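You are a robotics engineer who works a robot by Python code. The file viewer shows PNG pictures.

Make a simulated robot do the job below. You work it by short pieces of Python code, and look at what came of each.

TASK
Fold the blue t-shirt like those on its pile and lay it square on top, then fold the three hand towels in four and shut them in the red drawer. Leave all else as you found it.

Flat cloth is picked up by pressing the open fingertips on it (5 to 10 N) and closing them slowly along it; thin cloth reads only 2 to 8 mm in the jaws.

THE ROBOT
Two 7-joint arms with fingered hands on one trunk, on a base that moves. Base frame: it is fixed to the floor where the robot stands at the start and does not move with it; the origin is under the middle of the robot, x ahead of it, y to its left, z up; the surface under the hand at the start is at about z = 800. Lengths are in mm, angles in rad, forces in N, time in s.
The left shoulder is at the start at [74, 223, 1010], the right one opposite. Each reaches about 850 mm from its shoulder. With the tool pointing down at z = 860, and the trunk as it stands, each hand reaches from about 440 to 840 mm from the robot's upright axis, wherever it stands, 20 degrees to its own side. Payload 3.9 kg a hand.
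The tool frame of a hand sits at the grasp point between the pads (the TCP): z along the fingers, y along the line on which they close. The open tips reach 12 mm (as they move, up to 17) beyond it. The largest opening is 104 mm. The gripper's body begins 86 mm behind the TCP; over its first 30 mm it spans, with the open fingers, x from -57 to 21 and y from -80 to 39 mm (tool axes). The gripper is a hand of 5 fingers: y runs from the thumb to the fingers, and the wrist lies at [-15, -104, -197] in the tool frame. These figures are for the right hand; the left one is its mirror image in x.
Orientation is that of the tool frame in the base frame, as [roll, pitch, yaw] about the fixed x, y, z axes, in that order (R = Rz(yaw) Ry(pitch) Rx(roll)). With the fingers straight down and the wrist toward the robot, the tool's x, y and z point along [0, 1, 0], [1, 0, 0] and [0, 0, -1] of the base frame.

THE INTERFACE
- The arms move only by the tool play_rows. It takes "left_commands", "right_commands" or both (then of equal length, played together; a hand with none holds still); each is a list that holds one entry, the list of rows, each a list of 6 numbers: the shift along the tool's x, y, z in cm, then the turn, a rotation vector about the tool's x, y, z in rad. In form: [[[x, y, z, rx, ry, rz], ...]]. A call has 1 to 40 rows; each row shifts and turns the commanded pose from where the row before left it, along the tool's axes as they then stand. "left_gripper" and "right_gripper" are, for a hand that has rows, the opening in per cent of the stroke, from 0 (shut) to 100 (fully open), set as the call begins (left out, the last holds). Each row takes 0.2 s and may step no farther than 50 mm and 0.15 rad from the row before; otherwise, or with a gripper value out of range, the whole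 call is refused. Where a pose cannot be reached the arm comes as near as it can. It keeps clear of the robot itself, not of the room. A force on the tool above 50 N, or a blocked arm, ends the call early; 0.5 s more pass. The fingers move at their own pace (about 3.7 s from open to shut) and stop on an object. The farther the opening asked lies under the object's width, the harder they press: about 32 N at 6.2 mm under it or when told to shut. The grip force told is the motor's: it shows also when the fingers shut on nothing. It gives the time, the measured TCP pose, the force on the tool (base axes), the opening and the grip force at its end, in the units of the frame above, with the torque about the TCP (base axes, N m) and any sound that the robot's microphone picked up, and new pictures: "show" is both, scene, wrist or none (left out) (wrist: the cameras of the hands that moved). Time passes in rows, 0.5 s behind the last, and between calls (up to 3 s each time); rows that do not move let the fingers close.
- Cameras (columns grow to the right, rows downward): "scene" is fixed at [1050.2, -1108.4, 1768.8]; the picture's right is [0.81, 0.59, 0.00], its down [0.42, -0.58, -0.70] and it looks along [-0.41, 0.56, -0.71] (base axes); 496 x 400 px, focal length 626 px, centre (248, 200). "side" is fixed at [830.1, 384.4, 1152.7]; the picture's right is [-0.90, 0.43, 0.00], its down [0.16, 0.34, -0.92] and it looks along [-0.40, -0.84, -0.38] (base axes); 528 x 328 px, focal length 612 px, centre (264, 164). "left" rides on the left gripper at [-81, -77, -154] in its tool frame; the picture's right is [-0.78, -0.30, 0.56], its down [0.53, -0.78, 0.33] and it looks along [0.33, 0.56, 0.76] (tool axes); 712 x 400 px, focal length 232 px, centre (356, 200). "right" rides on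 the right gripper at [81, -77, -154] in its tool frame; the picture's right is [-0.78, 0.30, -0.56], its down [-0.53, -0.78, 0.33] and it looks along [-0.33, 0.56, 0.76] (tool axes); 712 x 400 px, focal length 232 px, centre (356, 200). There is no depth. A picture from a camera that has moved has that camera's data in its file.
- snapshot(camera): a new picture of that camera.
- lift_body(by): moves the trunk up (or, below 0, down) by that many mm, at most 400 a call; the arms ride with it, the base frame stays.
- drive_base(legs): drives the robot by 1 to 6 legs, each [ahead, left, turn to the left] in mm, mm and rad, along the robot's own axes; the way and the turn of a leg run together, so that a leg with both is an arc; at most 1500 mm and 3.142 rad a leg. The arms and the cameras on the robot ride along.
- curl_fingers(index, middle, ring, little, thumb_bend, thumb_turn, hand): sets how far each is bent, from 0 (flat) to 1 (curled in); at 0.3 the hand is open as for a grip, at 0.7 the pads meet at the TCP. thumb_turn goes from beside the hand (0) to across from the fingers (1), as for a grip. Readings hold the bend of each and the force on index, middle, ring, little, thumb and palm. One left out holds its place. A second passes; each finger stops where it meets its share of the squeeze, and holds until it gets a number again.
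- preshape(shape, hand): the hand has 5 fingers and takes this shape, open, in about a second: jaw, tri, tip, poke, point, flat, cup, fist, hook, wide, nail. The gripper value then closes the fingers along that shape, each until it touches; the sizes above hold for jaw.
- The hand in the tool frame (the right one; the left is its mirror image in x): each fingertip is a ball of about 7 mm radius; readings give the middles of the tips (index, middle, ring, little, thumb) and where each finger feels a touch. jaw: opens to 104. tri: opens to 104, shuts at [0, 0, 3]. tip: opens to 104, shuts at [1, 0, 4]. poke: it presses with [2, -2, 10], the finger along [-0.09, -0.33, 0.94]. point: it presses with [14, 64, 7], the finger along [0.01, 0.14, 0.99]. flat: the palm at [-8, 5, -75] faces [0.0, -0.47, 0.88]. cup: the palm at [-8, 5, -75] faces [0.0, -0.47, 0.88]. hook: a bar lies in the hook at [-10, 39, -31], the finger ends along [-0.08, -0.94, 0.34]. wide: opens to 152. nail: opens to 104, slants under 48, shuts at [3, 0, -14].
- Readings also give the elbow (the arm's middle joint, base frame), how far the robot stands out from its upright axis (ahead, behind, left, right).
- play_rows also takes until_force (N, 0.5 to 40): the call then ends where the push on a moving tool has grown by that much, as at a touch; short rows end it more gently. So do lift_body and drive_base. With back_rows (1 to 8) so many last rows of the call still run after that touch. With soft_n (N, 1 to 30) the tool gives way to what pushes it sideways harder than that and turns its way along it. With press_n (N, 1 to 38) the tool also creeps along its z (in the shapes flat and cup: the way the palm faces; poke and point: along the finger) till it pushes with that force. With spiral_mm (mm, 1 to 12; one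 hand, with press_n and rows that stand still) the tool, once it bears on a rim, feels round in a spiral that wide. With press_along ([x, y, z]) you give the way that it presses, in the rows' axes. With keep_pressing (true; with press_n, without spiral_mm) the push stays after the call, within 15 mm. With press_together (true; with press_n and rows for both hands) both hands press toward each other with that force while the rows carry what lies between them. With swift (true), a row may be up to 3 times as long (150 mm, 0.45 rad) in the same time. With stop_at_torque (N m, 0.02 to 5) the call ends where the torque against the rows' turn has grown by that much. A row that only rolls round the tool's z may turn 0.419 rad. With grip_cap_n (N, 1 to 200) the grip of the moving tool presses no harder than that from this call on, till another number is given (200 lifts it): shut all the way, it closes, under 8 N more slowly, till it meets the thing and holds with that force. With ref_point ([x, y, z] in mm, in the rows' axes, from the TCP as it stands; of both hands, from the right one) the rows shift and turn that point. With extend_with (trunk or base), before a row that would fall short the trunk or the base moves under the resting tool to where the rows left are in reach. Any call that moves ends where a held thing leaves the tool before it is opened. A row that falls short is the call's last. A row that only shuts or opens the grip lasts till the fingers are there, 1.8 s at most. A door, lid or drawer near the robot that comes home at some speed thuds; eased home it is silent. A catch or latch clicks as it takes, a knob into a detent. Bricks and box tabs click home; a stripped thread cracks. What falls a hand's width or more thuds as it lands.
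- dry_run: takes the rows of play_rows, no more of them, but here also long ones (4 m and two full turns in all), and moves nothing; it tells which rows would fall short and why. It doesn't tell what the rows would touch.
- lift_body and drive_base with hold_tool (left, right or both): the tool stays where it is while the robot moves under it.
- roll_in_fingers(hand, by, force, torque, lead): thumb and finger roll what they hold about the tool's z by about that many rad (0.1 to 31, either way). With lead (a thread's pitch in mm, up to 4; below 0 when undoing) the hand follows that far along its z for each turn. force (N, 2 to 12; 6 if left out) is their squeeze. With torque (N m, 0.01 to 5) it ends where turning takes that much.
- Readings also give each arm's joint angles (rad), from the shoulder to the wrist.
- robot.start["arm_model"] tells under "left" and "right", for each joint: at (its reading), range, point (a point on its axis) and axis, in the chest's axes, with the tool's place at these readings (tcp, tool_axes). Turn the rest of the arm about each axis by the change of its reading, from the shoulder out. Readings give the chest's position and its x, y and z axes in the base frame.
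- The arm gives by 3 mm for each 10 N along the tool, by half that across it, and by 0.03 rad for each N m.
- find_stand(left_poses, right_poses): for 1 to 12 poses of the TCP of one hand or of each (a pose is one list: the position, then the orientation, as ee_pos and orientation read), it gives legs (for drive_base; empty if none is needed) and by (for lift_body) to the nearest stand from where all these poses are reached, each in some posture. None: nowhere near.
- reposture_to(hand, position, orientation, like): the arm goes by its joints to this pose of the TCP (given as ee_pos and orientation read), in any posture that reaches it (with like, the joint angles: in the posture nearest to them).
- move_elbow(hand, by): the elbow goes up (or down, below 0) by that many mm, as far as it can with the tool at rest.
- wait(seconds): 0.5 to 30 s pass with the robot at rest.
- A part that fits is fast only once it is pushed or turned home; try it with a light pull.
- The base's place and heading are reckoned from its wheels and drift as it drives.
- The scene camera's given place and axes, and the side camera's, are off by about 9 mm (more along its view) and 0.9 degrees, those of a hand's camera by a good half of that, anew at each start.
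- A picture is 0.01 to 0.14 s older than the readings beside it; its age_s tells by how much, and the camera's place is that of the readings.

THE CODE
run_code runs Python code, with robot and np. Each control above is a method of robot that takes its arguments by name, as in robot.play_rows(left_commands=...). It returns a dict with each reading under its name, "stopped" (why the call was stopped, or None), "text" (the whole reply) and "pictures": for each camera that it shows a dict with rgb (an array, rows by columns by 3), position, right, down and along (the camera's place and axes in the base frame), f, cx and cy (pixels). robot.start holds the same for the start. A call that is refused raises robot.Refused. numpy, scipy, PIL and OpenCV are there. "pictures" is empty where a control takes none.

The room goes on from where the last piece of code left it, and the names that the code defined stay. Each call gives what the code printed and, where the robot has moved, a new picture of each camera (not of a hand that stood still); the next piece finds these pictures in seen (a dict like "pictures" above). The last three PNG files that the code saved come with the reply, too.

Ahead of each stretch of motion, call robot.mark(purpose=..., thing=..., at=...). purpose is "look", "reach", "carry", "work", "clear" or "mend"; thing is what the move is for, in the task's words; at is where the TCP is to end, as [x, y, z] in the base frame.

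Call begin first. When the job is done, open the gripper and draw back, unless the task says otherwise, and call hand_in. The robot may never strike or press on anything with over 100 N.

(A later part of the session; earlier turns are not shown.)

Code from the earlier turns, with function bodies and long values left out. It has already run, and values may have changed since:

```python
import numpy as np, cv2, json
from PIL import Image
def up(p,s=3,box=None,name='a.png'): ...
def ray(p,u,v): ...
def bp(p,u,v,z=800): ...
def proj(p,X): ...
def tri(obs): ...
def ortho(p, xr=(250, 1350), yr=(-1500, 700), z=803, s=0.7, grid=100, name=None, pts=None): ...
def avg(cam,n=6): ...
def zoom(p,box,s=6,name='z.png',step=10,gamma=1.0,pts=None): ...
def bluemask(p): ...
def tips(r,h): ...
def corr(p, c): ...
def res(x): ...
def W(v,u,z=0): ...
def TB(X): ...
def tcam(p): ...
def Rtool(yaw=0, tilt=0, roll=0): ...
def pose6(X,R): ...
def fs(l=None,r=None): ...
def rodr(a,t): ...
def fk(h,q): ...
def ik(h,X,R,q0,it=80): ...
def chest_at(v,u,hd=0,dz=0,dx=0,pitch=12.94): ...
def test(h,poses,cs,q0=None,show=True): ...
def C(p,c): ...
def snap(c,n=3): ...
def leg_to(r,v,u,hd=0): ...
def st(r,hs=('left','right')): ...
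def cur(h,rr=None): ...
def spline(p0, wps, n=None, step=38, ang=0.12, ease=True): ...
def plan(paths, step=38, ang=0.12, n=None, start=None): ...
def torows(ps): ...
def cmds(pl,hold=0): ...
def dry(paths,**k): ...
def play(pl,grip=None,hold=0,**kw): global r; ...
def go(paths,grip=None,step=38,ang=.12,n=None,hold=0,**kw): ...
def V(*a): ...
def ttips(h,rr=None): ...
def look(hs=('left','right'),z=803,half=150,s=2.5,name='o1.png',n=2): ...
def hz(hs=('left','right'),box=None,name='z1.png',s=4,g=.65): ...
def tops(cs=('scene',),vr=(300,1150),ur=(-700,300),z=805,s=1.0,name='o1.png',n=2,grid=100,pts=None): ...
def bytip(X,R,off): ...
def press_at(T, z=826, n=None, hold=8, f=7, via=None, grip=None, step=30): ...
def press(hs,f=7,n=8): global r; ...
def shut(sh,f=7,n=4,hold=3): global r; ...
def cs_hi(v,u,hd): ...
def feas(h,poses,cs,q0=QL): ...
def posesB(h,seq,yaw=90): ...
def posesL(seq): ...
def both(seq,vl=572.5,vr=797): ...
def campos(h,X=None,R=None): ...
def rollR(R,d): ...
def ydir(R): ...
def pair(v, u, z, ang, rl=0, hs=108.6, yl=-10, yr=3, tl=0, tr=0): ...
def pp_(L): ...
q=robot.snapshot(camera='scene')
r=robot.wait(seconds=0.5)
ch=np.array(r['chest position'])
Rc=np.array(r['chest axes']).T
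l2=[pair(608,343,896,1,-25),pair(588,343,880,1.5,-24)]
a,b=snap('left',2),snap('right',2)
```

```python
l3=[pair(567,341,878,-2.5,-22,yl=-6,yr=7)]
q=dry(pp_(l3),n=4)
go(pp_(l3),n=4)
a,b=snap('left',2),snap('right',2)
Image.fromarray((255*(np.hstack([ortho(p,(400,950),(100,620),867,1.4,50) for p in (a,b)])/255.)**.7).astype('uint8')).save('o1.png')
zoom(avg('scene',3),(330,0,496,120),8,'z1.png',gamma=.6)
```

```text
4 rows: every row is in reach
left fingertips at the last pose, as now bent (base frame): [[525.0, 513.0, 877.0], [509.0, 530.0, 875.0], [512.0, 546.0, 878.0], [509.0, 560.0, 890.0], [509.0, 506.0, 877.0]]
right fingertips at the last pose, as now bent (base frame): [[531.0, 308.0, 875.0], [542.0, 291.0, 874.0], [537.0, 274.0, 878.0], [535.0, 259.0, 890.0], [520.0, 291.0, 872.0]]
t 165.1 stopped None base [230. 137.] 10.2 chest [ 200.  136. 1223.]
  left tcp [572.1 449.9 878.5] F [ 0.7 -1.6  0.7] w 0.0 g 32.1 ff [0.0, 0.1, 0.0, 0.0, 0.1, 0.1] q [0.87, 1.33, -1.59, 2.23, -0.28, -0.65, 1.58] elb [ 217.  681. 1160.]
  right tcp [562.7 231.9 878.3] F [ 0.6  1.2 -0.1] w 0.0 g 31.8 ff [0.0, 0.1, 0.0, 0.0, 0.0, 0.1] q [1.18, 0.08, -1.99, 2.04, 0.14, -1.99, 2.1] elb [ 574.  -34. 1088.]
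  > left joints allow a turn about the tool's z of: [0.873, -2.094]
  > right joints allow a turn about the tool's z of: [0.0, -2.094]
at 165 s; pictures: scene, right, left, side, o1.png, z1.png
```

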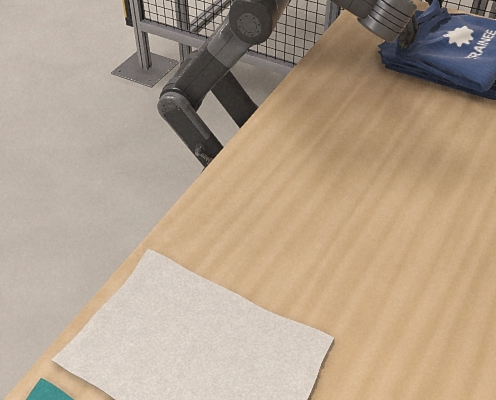

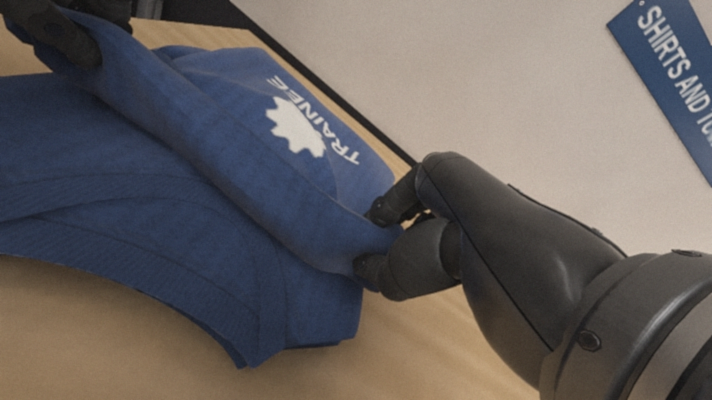

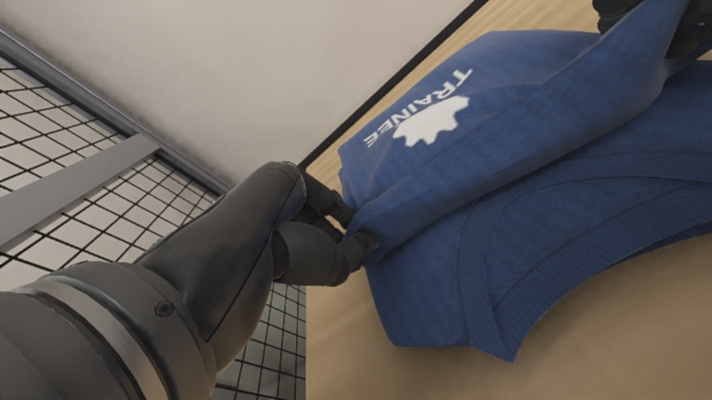

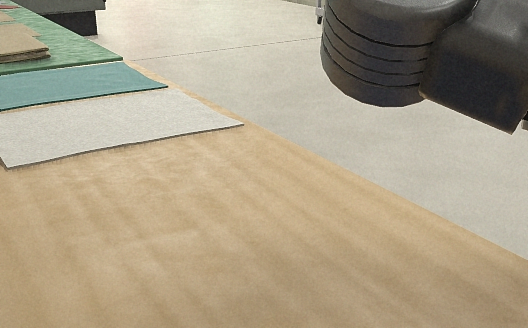

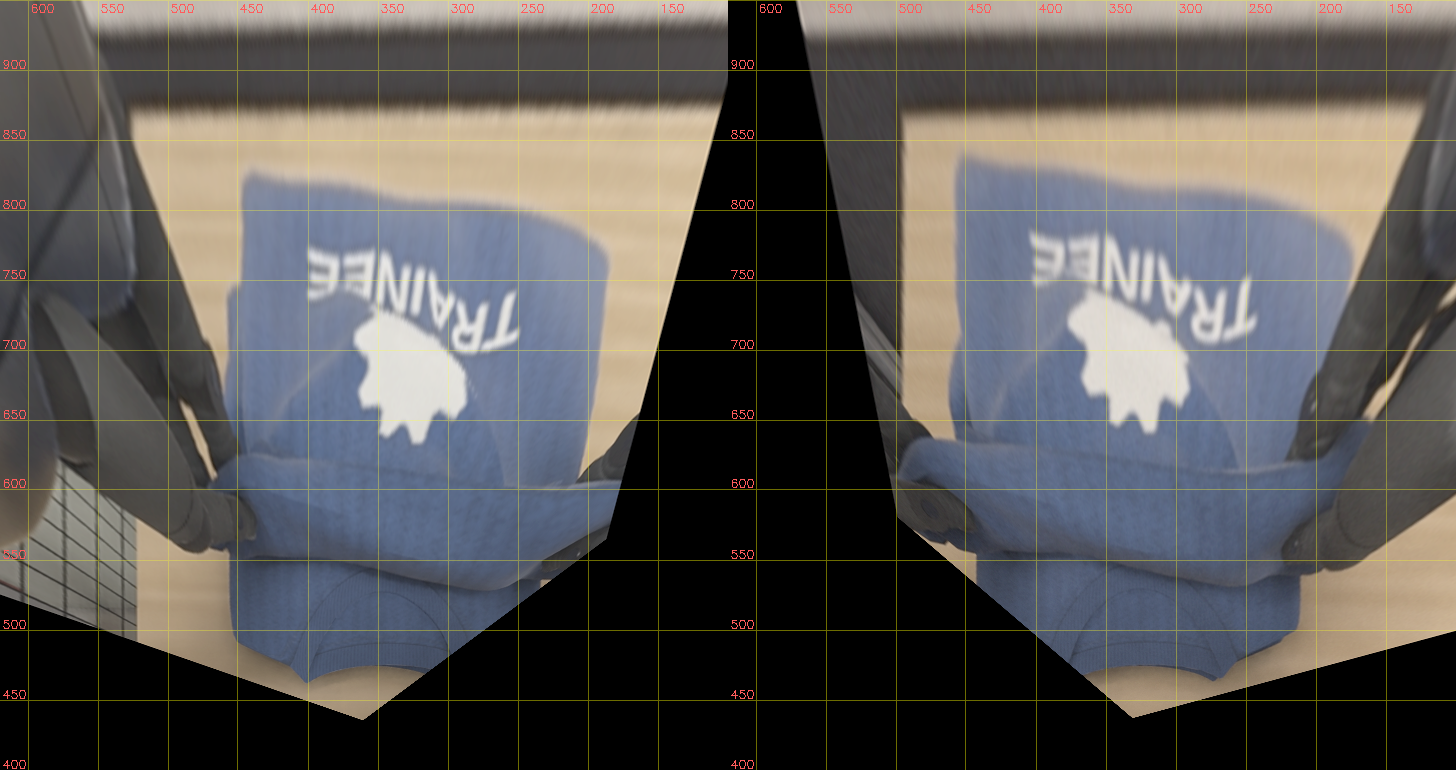

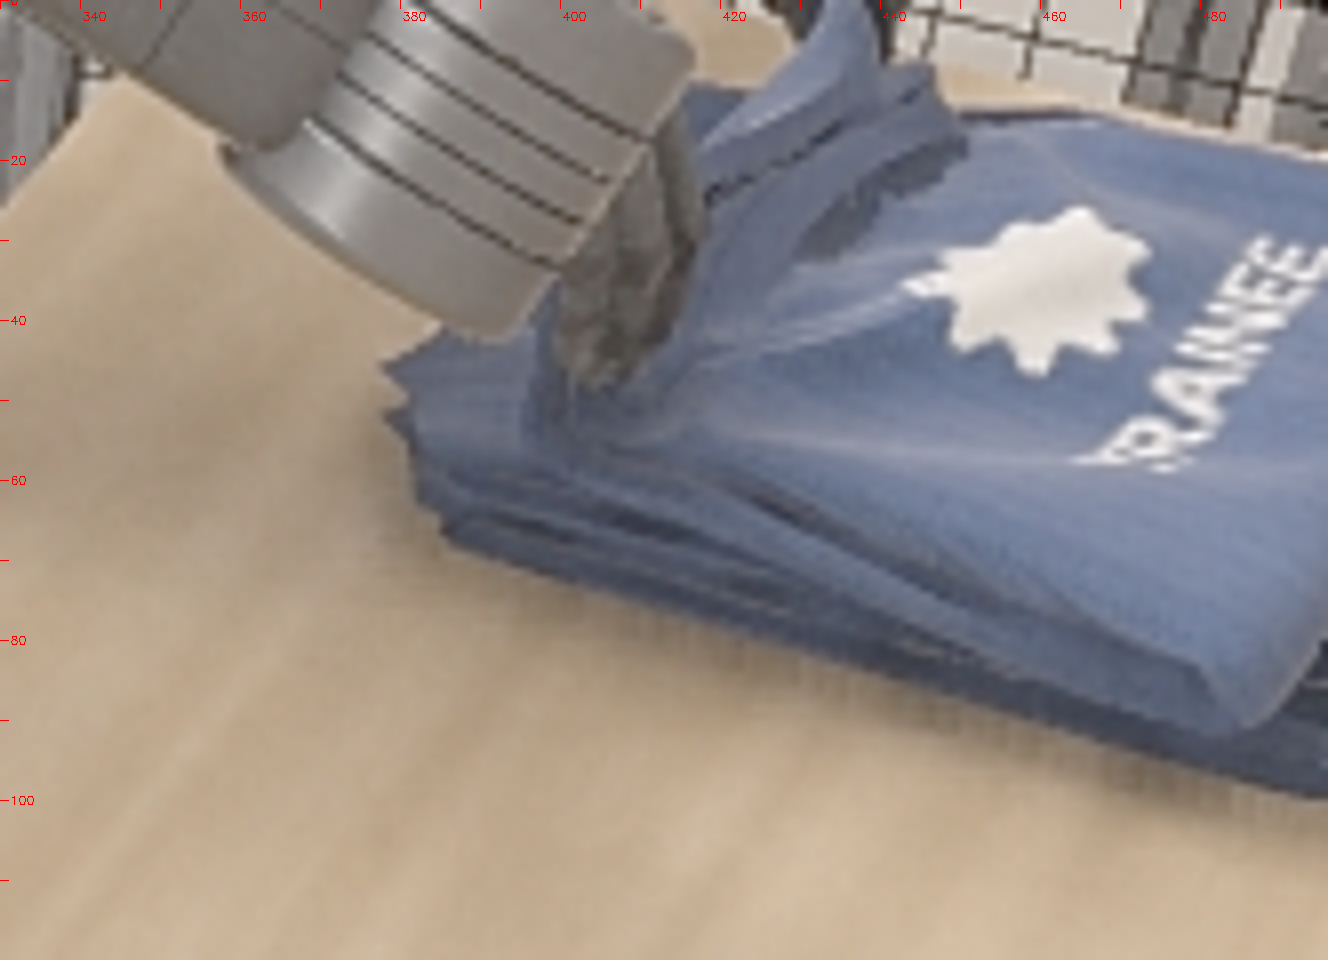

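```python
sc=snap('scene',3);sc['position']=sc['position']+V(0,8,0)
Image.fromarray(np.hstack([zoom(a,(330,20,530,200),4,None,gamma=.55),zoom(b,(215,30,415,210),4,None,gamma=.55)])).save('z2.png')
Image.fromarray((255*(np.hstack([ortho(sc,(450,900),(130,530),z,1.3,50) for z in (830,850,870)])/255.)**.7).astype('uint8')).save('o1.png')
```

```text
at 165 s; pictures: z2.png, o1.png
```

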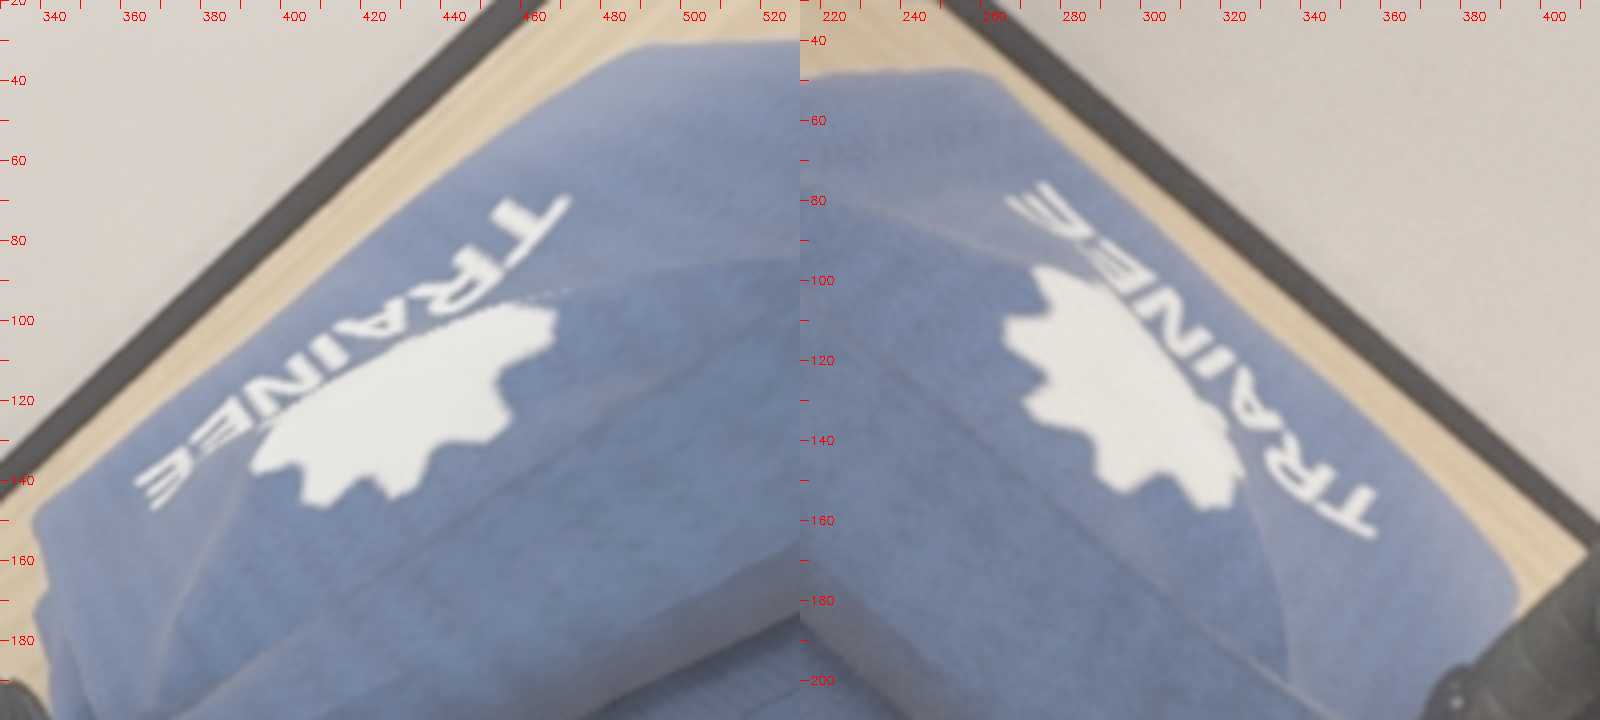

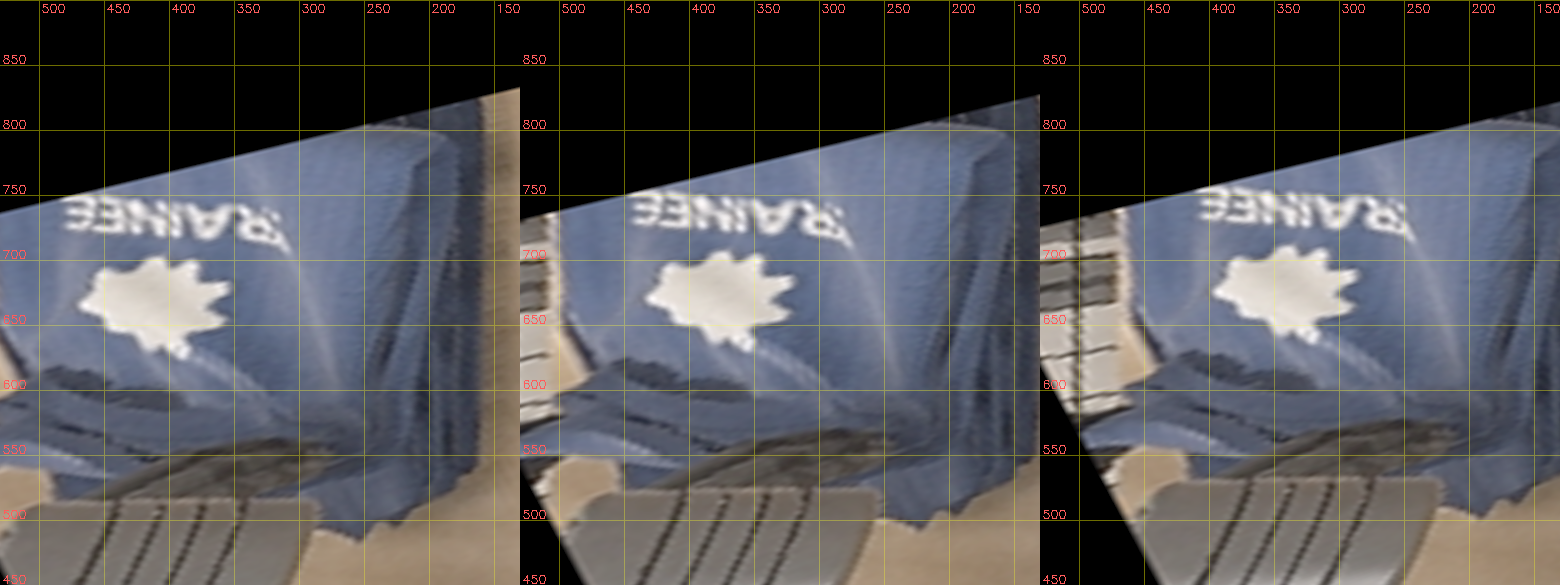

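```python
for nm,l,rr_ in [('T top',(472,69.5),(358.5,164)),('T foot',(455,70.5),(358,152.5)),('E top',(367.5,147.5),(266.5,79.5)),('E foot',(364,140.5),(275,76)),('far left',(338,150),(262,49)),('far right',(486,32),(394.5,178)),('tooth',(409,146),(274,131)),('tooth2',(429,144),(295,152))]:
    X,e=tri([(a,*l),(b,*rr_)]);print(nm,X.round(),e)
print(tri([(a,486,32),(b,394.5,178),(sc,487,90)]))
print(tri([(a,472,69.5),(b,358.5,164),(sc,463.5,57.5)]))
```

```text
T top [729. 241. 861.] [array([-0.8, -1.3]), array([-0.9,  1. ])]
T foot [754. 248. 864.] [array([-0.7, -1.1]), array([-0.7,  0.9])]
E top [743. 401. 867.] [array([-0.7, -0.9]), array([-0.8,  1.1])]
E foot [761. 399. 872.] [array([-0.6, -0.8]), array([-0.7,  0.9])]
far left [808. 444. 873.] [array([-0.8, -1.1]), array([-0.9,  1.3])]
far right [838. 147. 841.] [array([0.6, 0.9]), array([ 0.5, -0.7])]
tooth [713. 357. 836.] [array([1.9, 2. ]), array([ 1.5, -2.5])]
tooth2 [770. 324. 790.] [array([-0.4, -0.5]), array([-0.4,  0.6])]
(array([800.29417325, 162.99425629, 853.32108231]), [array([ 4.5, -0.9]), array([-1. , -0.7]), array([ 1.6, -1.1])])
(array([712.66687939, 246.26532718, 867.71606498]), [array([ 1.1, -2.7]), array([-2.1,  0.2]), array([0.3, 0. ])])
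at 165 s; pictures: none, as the robot has not moved
```

```python
robot.mark(purpose="mend",thing="blue t-shirt",at=W(610,237,885).round().tolist())
u1=[pair(620,341,950,0,-20),pair(720,345,1050,1,-18),pair(820,358,1122,2,-16),pair(876,365,1112,2,-18)]
l1=[pair(866,365,1078,2,-21),pair(790,363,1055,2,-22),pair(700,357,985,2.5,-24),pair(640,351,920,3,-24)]
q=dry(pp_(u1+l1),step=27)
if 'every row' in q['text']:
    go(pp_(u1+l1),step=27)
    a,b=snap('left',2),snap('right',2)
    Image.fromarray((255*(np.hstack([ortho(p,(400,950),(100,620),865,1.4,50) for p in (a,b)])/255.)**.7).astype('uint8')).save('o1.png')
    zoom(avg('scene',3),(330,0,496,120),8,'z1.png',gamma=.6)
```

```text
31 rows: every row is in reach
left fingertips at the last pose, as now bent (base frame): [[586.0, 530.0, 919.0], [570.0, 547.0, 916.0], [572.0, 563.0, 919.0], [569.0, 577.0, 931.0], [571.0, 523.0, 919.0]]
right fingertips at the last pose, as now bent (base frame): [[612.0, 330.0, 917.0], [623.0, 313.0, 916.0], [619.0, 295.0, 920.0], [617.0, 281.0, 932.0], [602.0, 312.0, 913.0]]
t 171.9 stopped None base [230. 137.] 10.2 chest [ 200.  136. 1224.]
  left tcp [634.1 459.3 919.2] F [ 0.3 -0.6  0. ] w 0.0 g 32.0 ff [0.0, 0.0, 0.0, 0.0, 0.0, 0.0] q [0.94, 1.26, -1.44, 2.14, 0.04, -0.62, 1.35] elb [ 242.  678. 1155.]
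  right tcp [645.7 242.9 919.7] F [-0.1  0.3 -0.7] w 0.0 g 32.1 ff [0.0, 0.0, 0.0, 0.0, 0.0, 0.1] q [1.28, 0.18, -1.86, 1.96, 0.17, -1.79, 1.92] elb [ 591.  -65. 1122.]
  > left joints allow a turn about the tool's z of: [0.524, -2.094]
  > right joints allow a turn about the tool's z of: [0.349, -1.92]
at 172 s; pictures: scene, right, left, side, o1.png, z1.png
```

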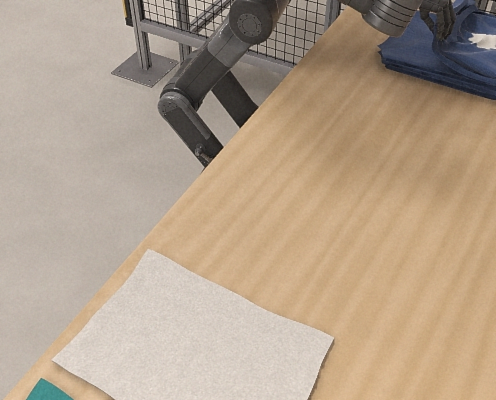

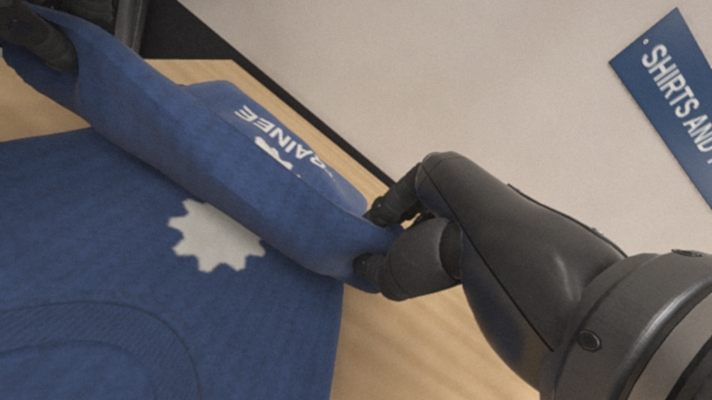

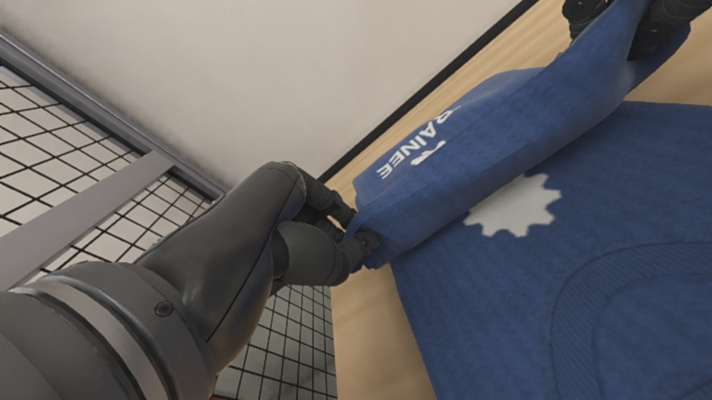

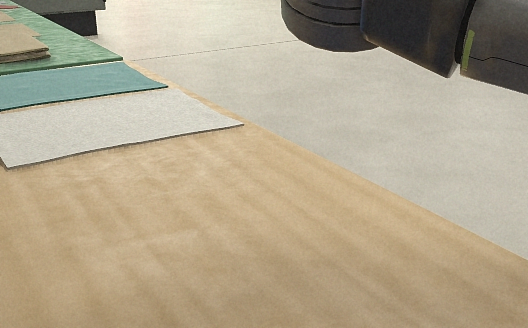

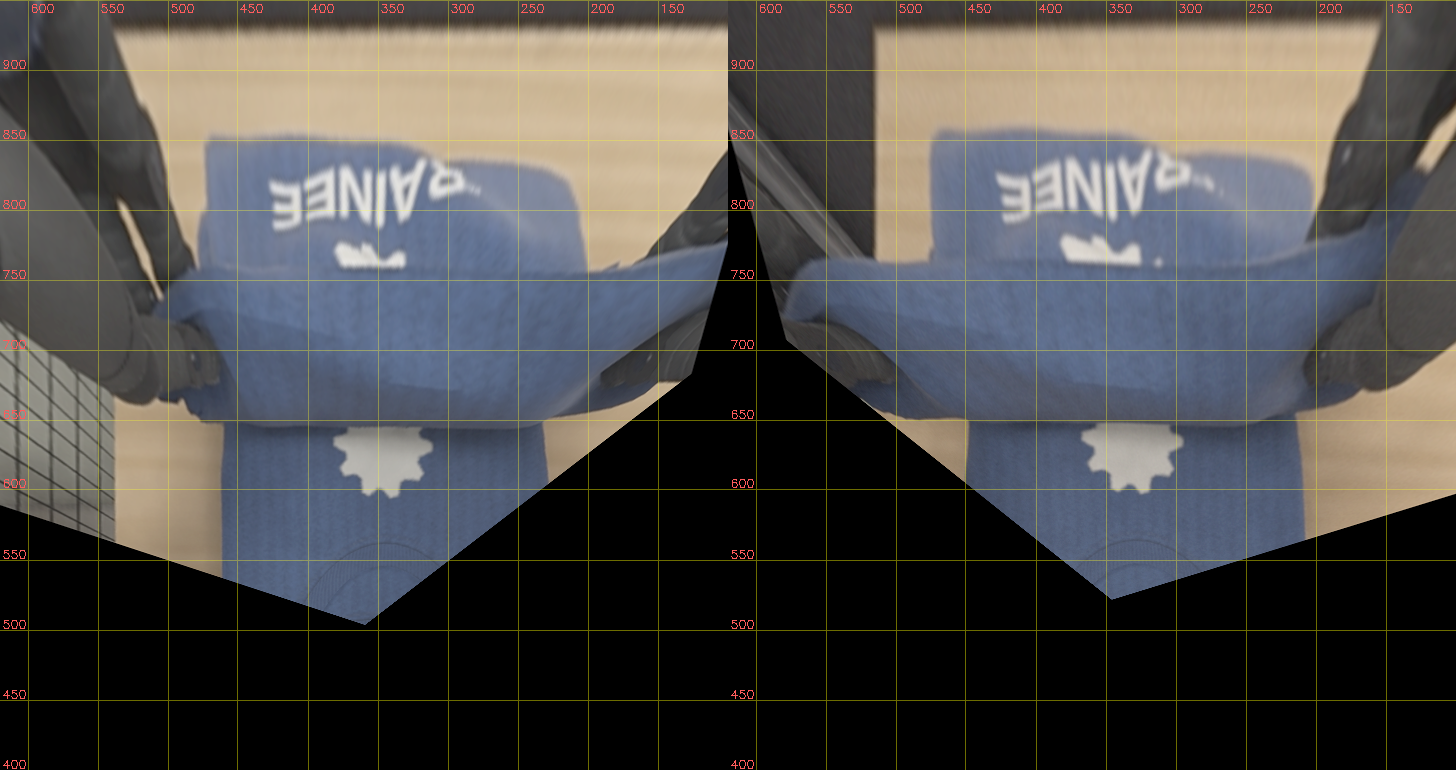

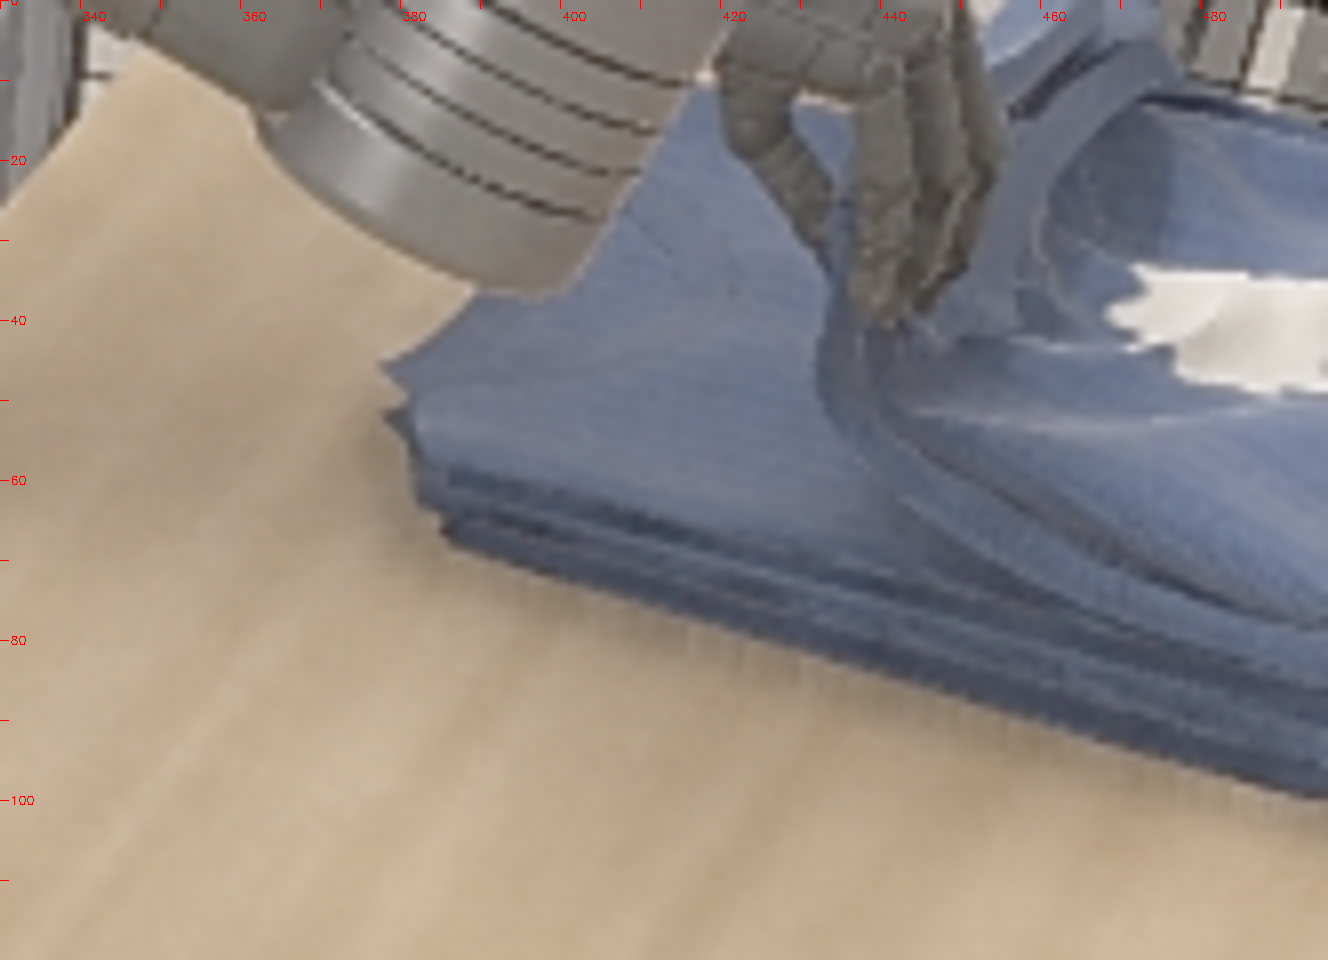

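```python
robot.mark(purpose="carry",thing="blue t-shirt",at=W(602,236,876).round().tolist())
l2=[pair(615,347,895,3,-24),pair(595,344,876,3,-24)]
go(pp_(l2),step=14)
a,b=snap('left',2),snap('right',2)
Image.fromarray((255*(np.hstack([ortho(p,(400,950),(100,620),867,1.4,50) for p in (a,b)])/255.)**.7).astype('uint8')).save('o1.png')
zoom(avg('scene',3),(330,0,496,120),8,'z1.png',gamma=.6)
```

```text
t 174.0 stopped None base [230. 137.] 10.2 chest [ 200.  136. 1224.]
  left tcp [589.5 452.5 876.2] F [ 0.5 -1.1  0.9] w 0.0 g 32.2 ff [0.1, 0.0, 0.1, 0.0, 0.0, 0.0] q [0.76, 1.29, -1.46, 2.19, -0.3, -0.65, 1.58] elb [ 221.  678. 1145.]
  right tcp [601.  235.9 876.5] F [ 0.6  1.  -0.4] w 0.0 g 32.3 ff [0.0, 0.0, 0.0, 0.0, 0.0, 0.1] q [1.18, 0.14, -1.96, 1.98, 0.07, -1.87, 2.0] elb [ 576.  -54. 1088.]
  > left joints allow a turn about the tool's z of: [5.061, -2.094]
  > right joints allow a turn about the tool's z of: [0.175, -1.92]
at 174 s; pictures: scene, right, left, side, o1.png, z1.png
```

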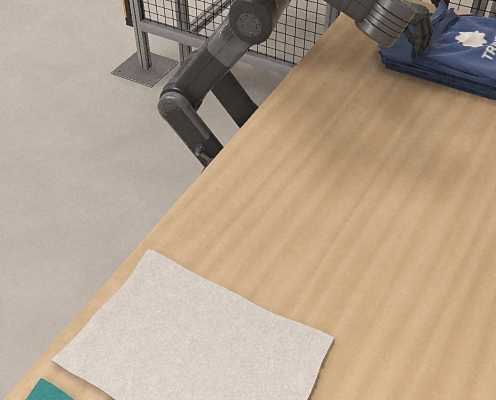

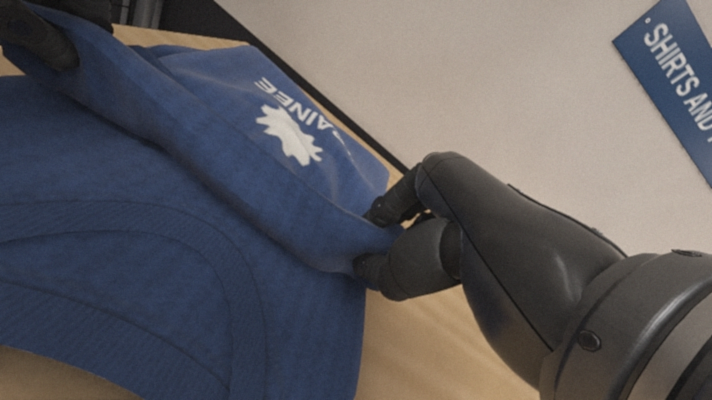

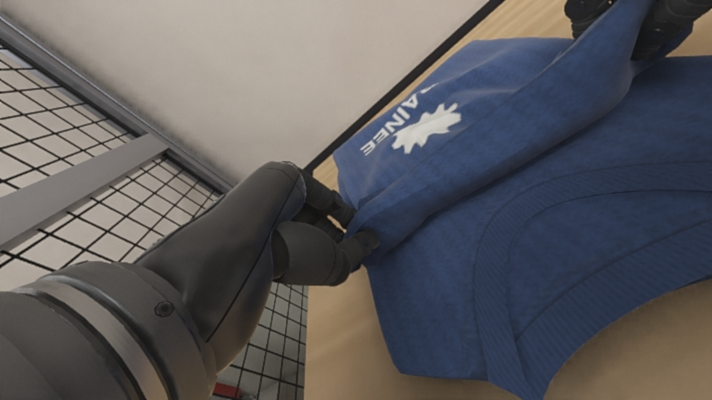

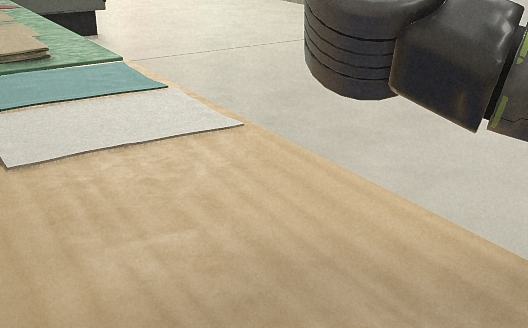

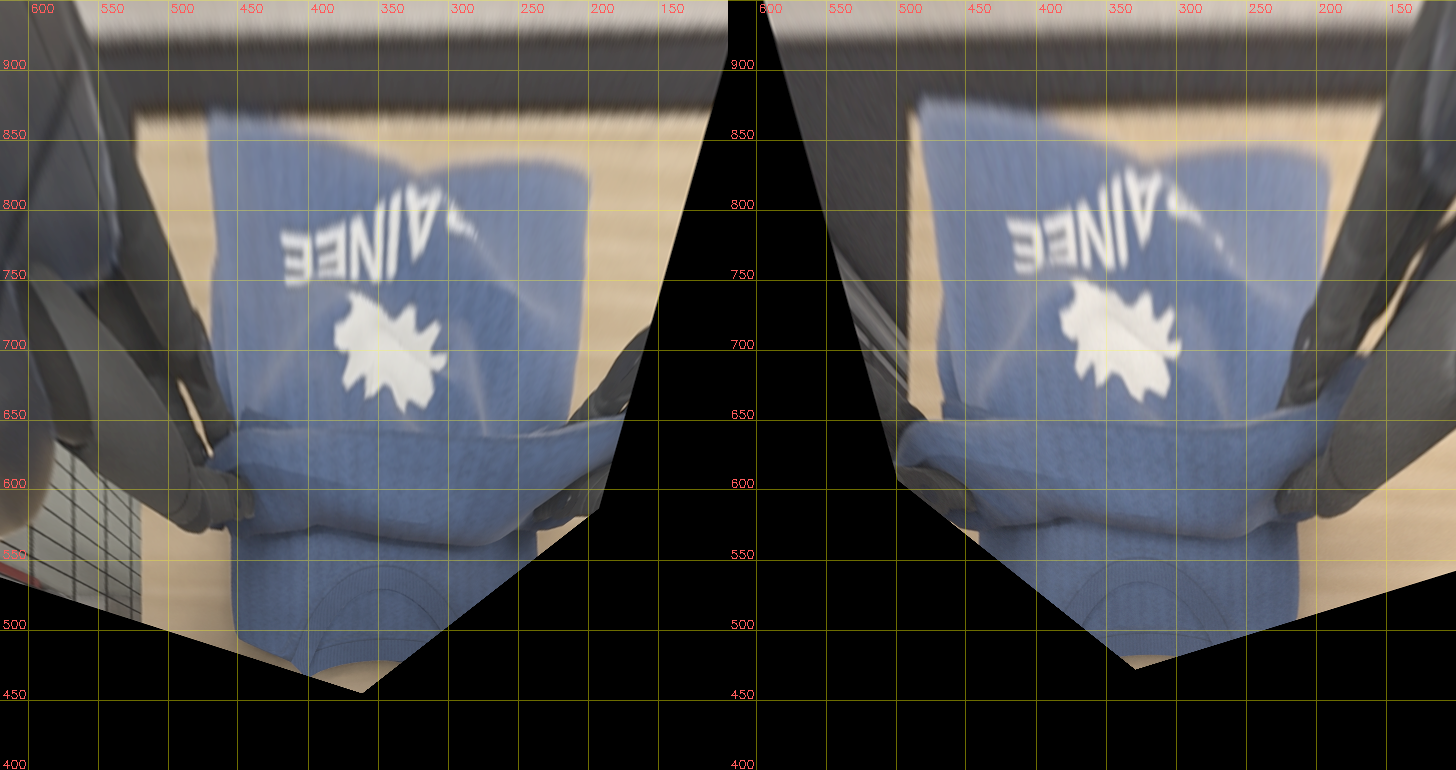

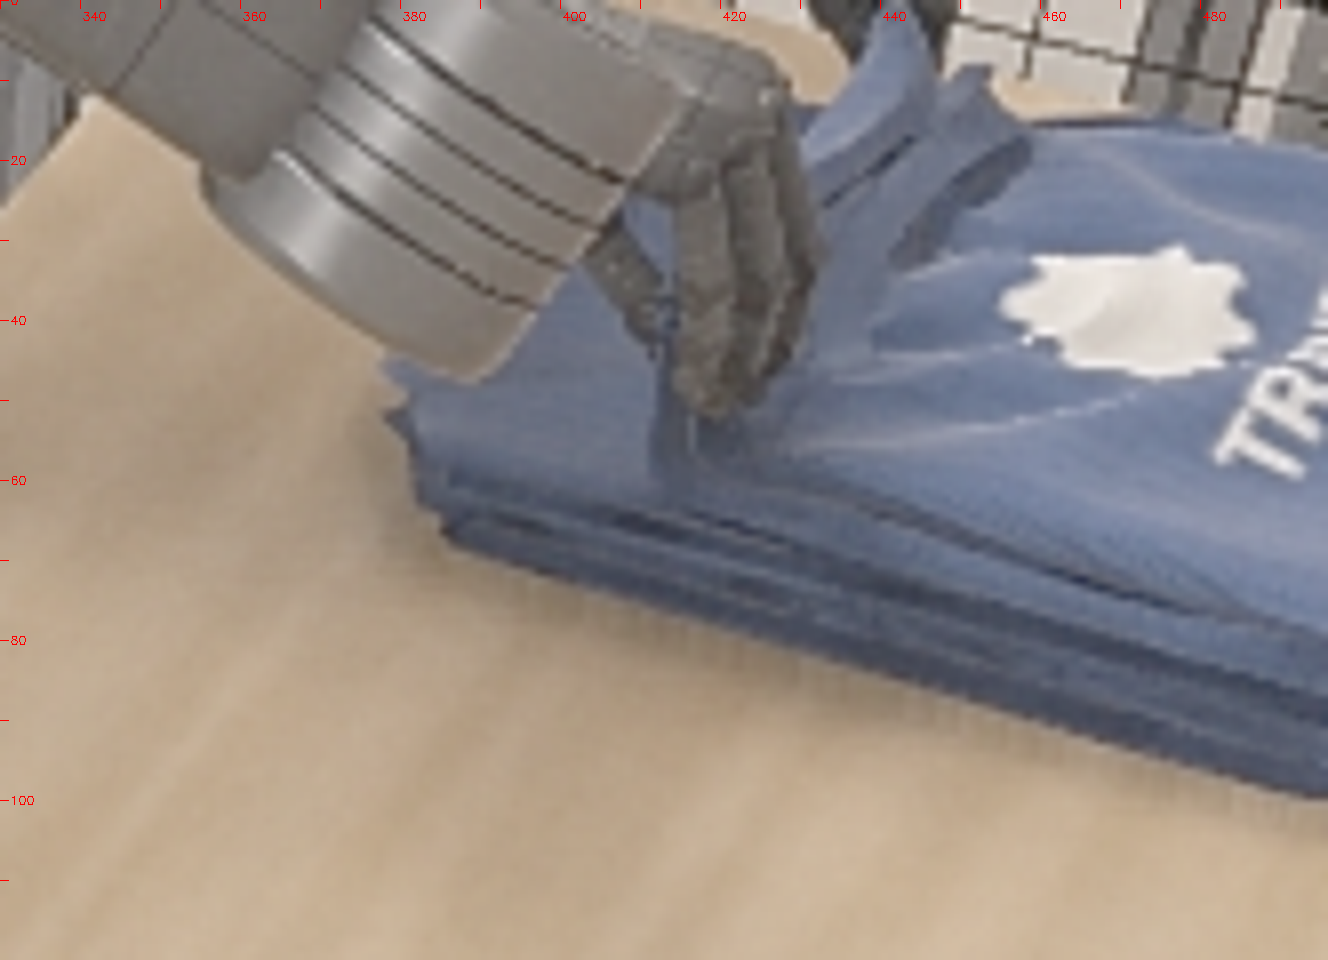

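```python
robot.mark(purpose="clear",thing="blue t-shirt",at=W(590,236,915).round().tolist())
rel=[pair(590,344,877,3,-16),pair(584,344,880,3,-6),pair(590,344,920,3,0)]
pl=plan(pp_(rel[:2]),n=6)
pl2=plan(pp_(rel[2:]),n=3,start={h:pl[h][-1] for h in pl})
play({h:pl[h]+pl2[h][1:] for h in pl},grip=40)
a,b=snap('left',2),snap('right',2)
Image.fromarray((255*(np.hstack([ortho(p,(400,950),(100,620),867,1.4,50) for p in (a,b)])/255.)**.7).astype('uint8')).save('o1.png')
zoom(avg('scene',3),(330,0,496,120),8,'z1.png',gamma=.6)
Image.fromarray(np.hstack([zoom(a,(330,0,712,330),2.1,None,gamma=.55),zoom(b,(20,0,402,330),2.1,None,gamma=.55)])).save('z2.png')
```

```text
t 176.2 stopped None base [230. 137.] 10.2 chest [ 201.  135. 1224.]
  left tcp [585.1 452.6 919.8] F [-0.4 -0.5  0. ] w 42.8 g 0.1 ff [0.0, 0.0, 0.0, 0.0, 0.1, 0.0] q [1.2, 1.24, -1.52, 2.19, 0.79, -0.92, 0.89] elb [ 263.  678. 1178.]
  right tcp [596.  235.3 919.5] F [-0.6  0.5 -0.8] w 35.4 g 0.2 ff [0.0, 0.0, 0.0, 0.0, 0.0, 0.1] q [1.24, 0.23, -1.61, 2.0, 0.59, -1.76, 1.78] elb [ 588.  -80. 1115.]
  > left joints allow a turn about the tool's z of: [3.665, -2.094]
  > right joints allow a turn about the tool's z of: [1.222, -4.363]
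at 177 s; pictures: scene, right, left, side, o1.png, z1.png, z2.png
```

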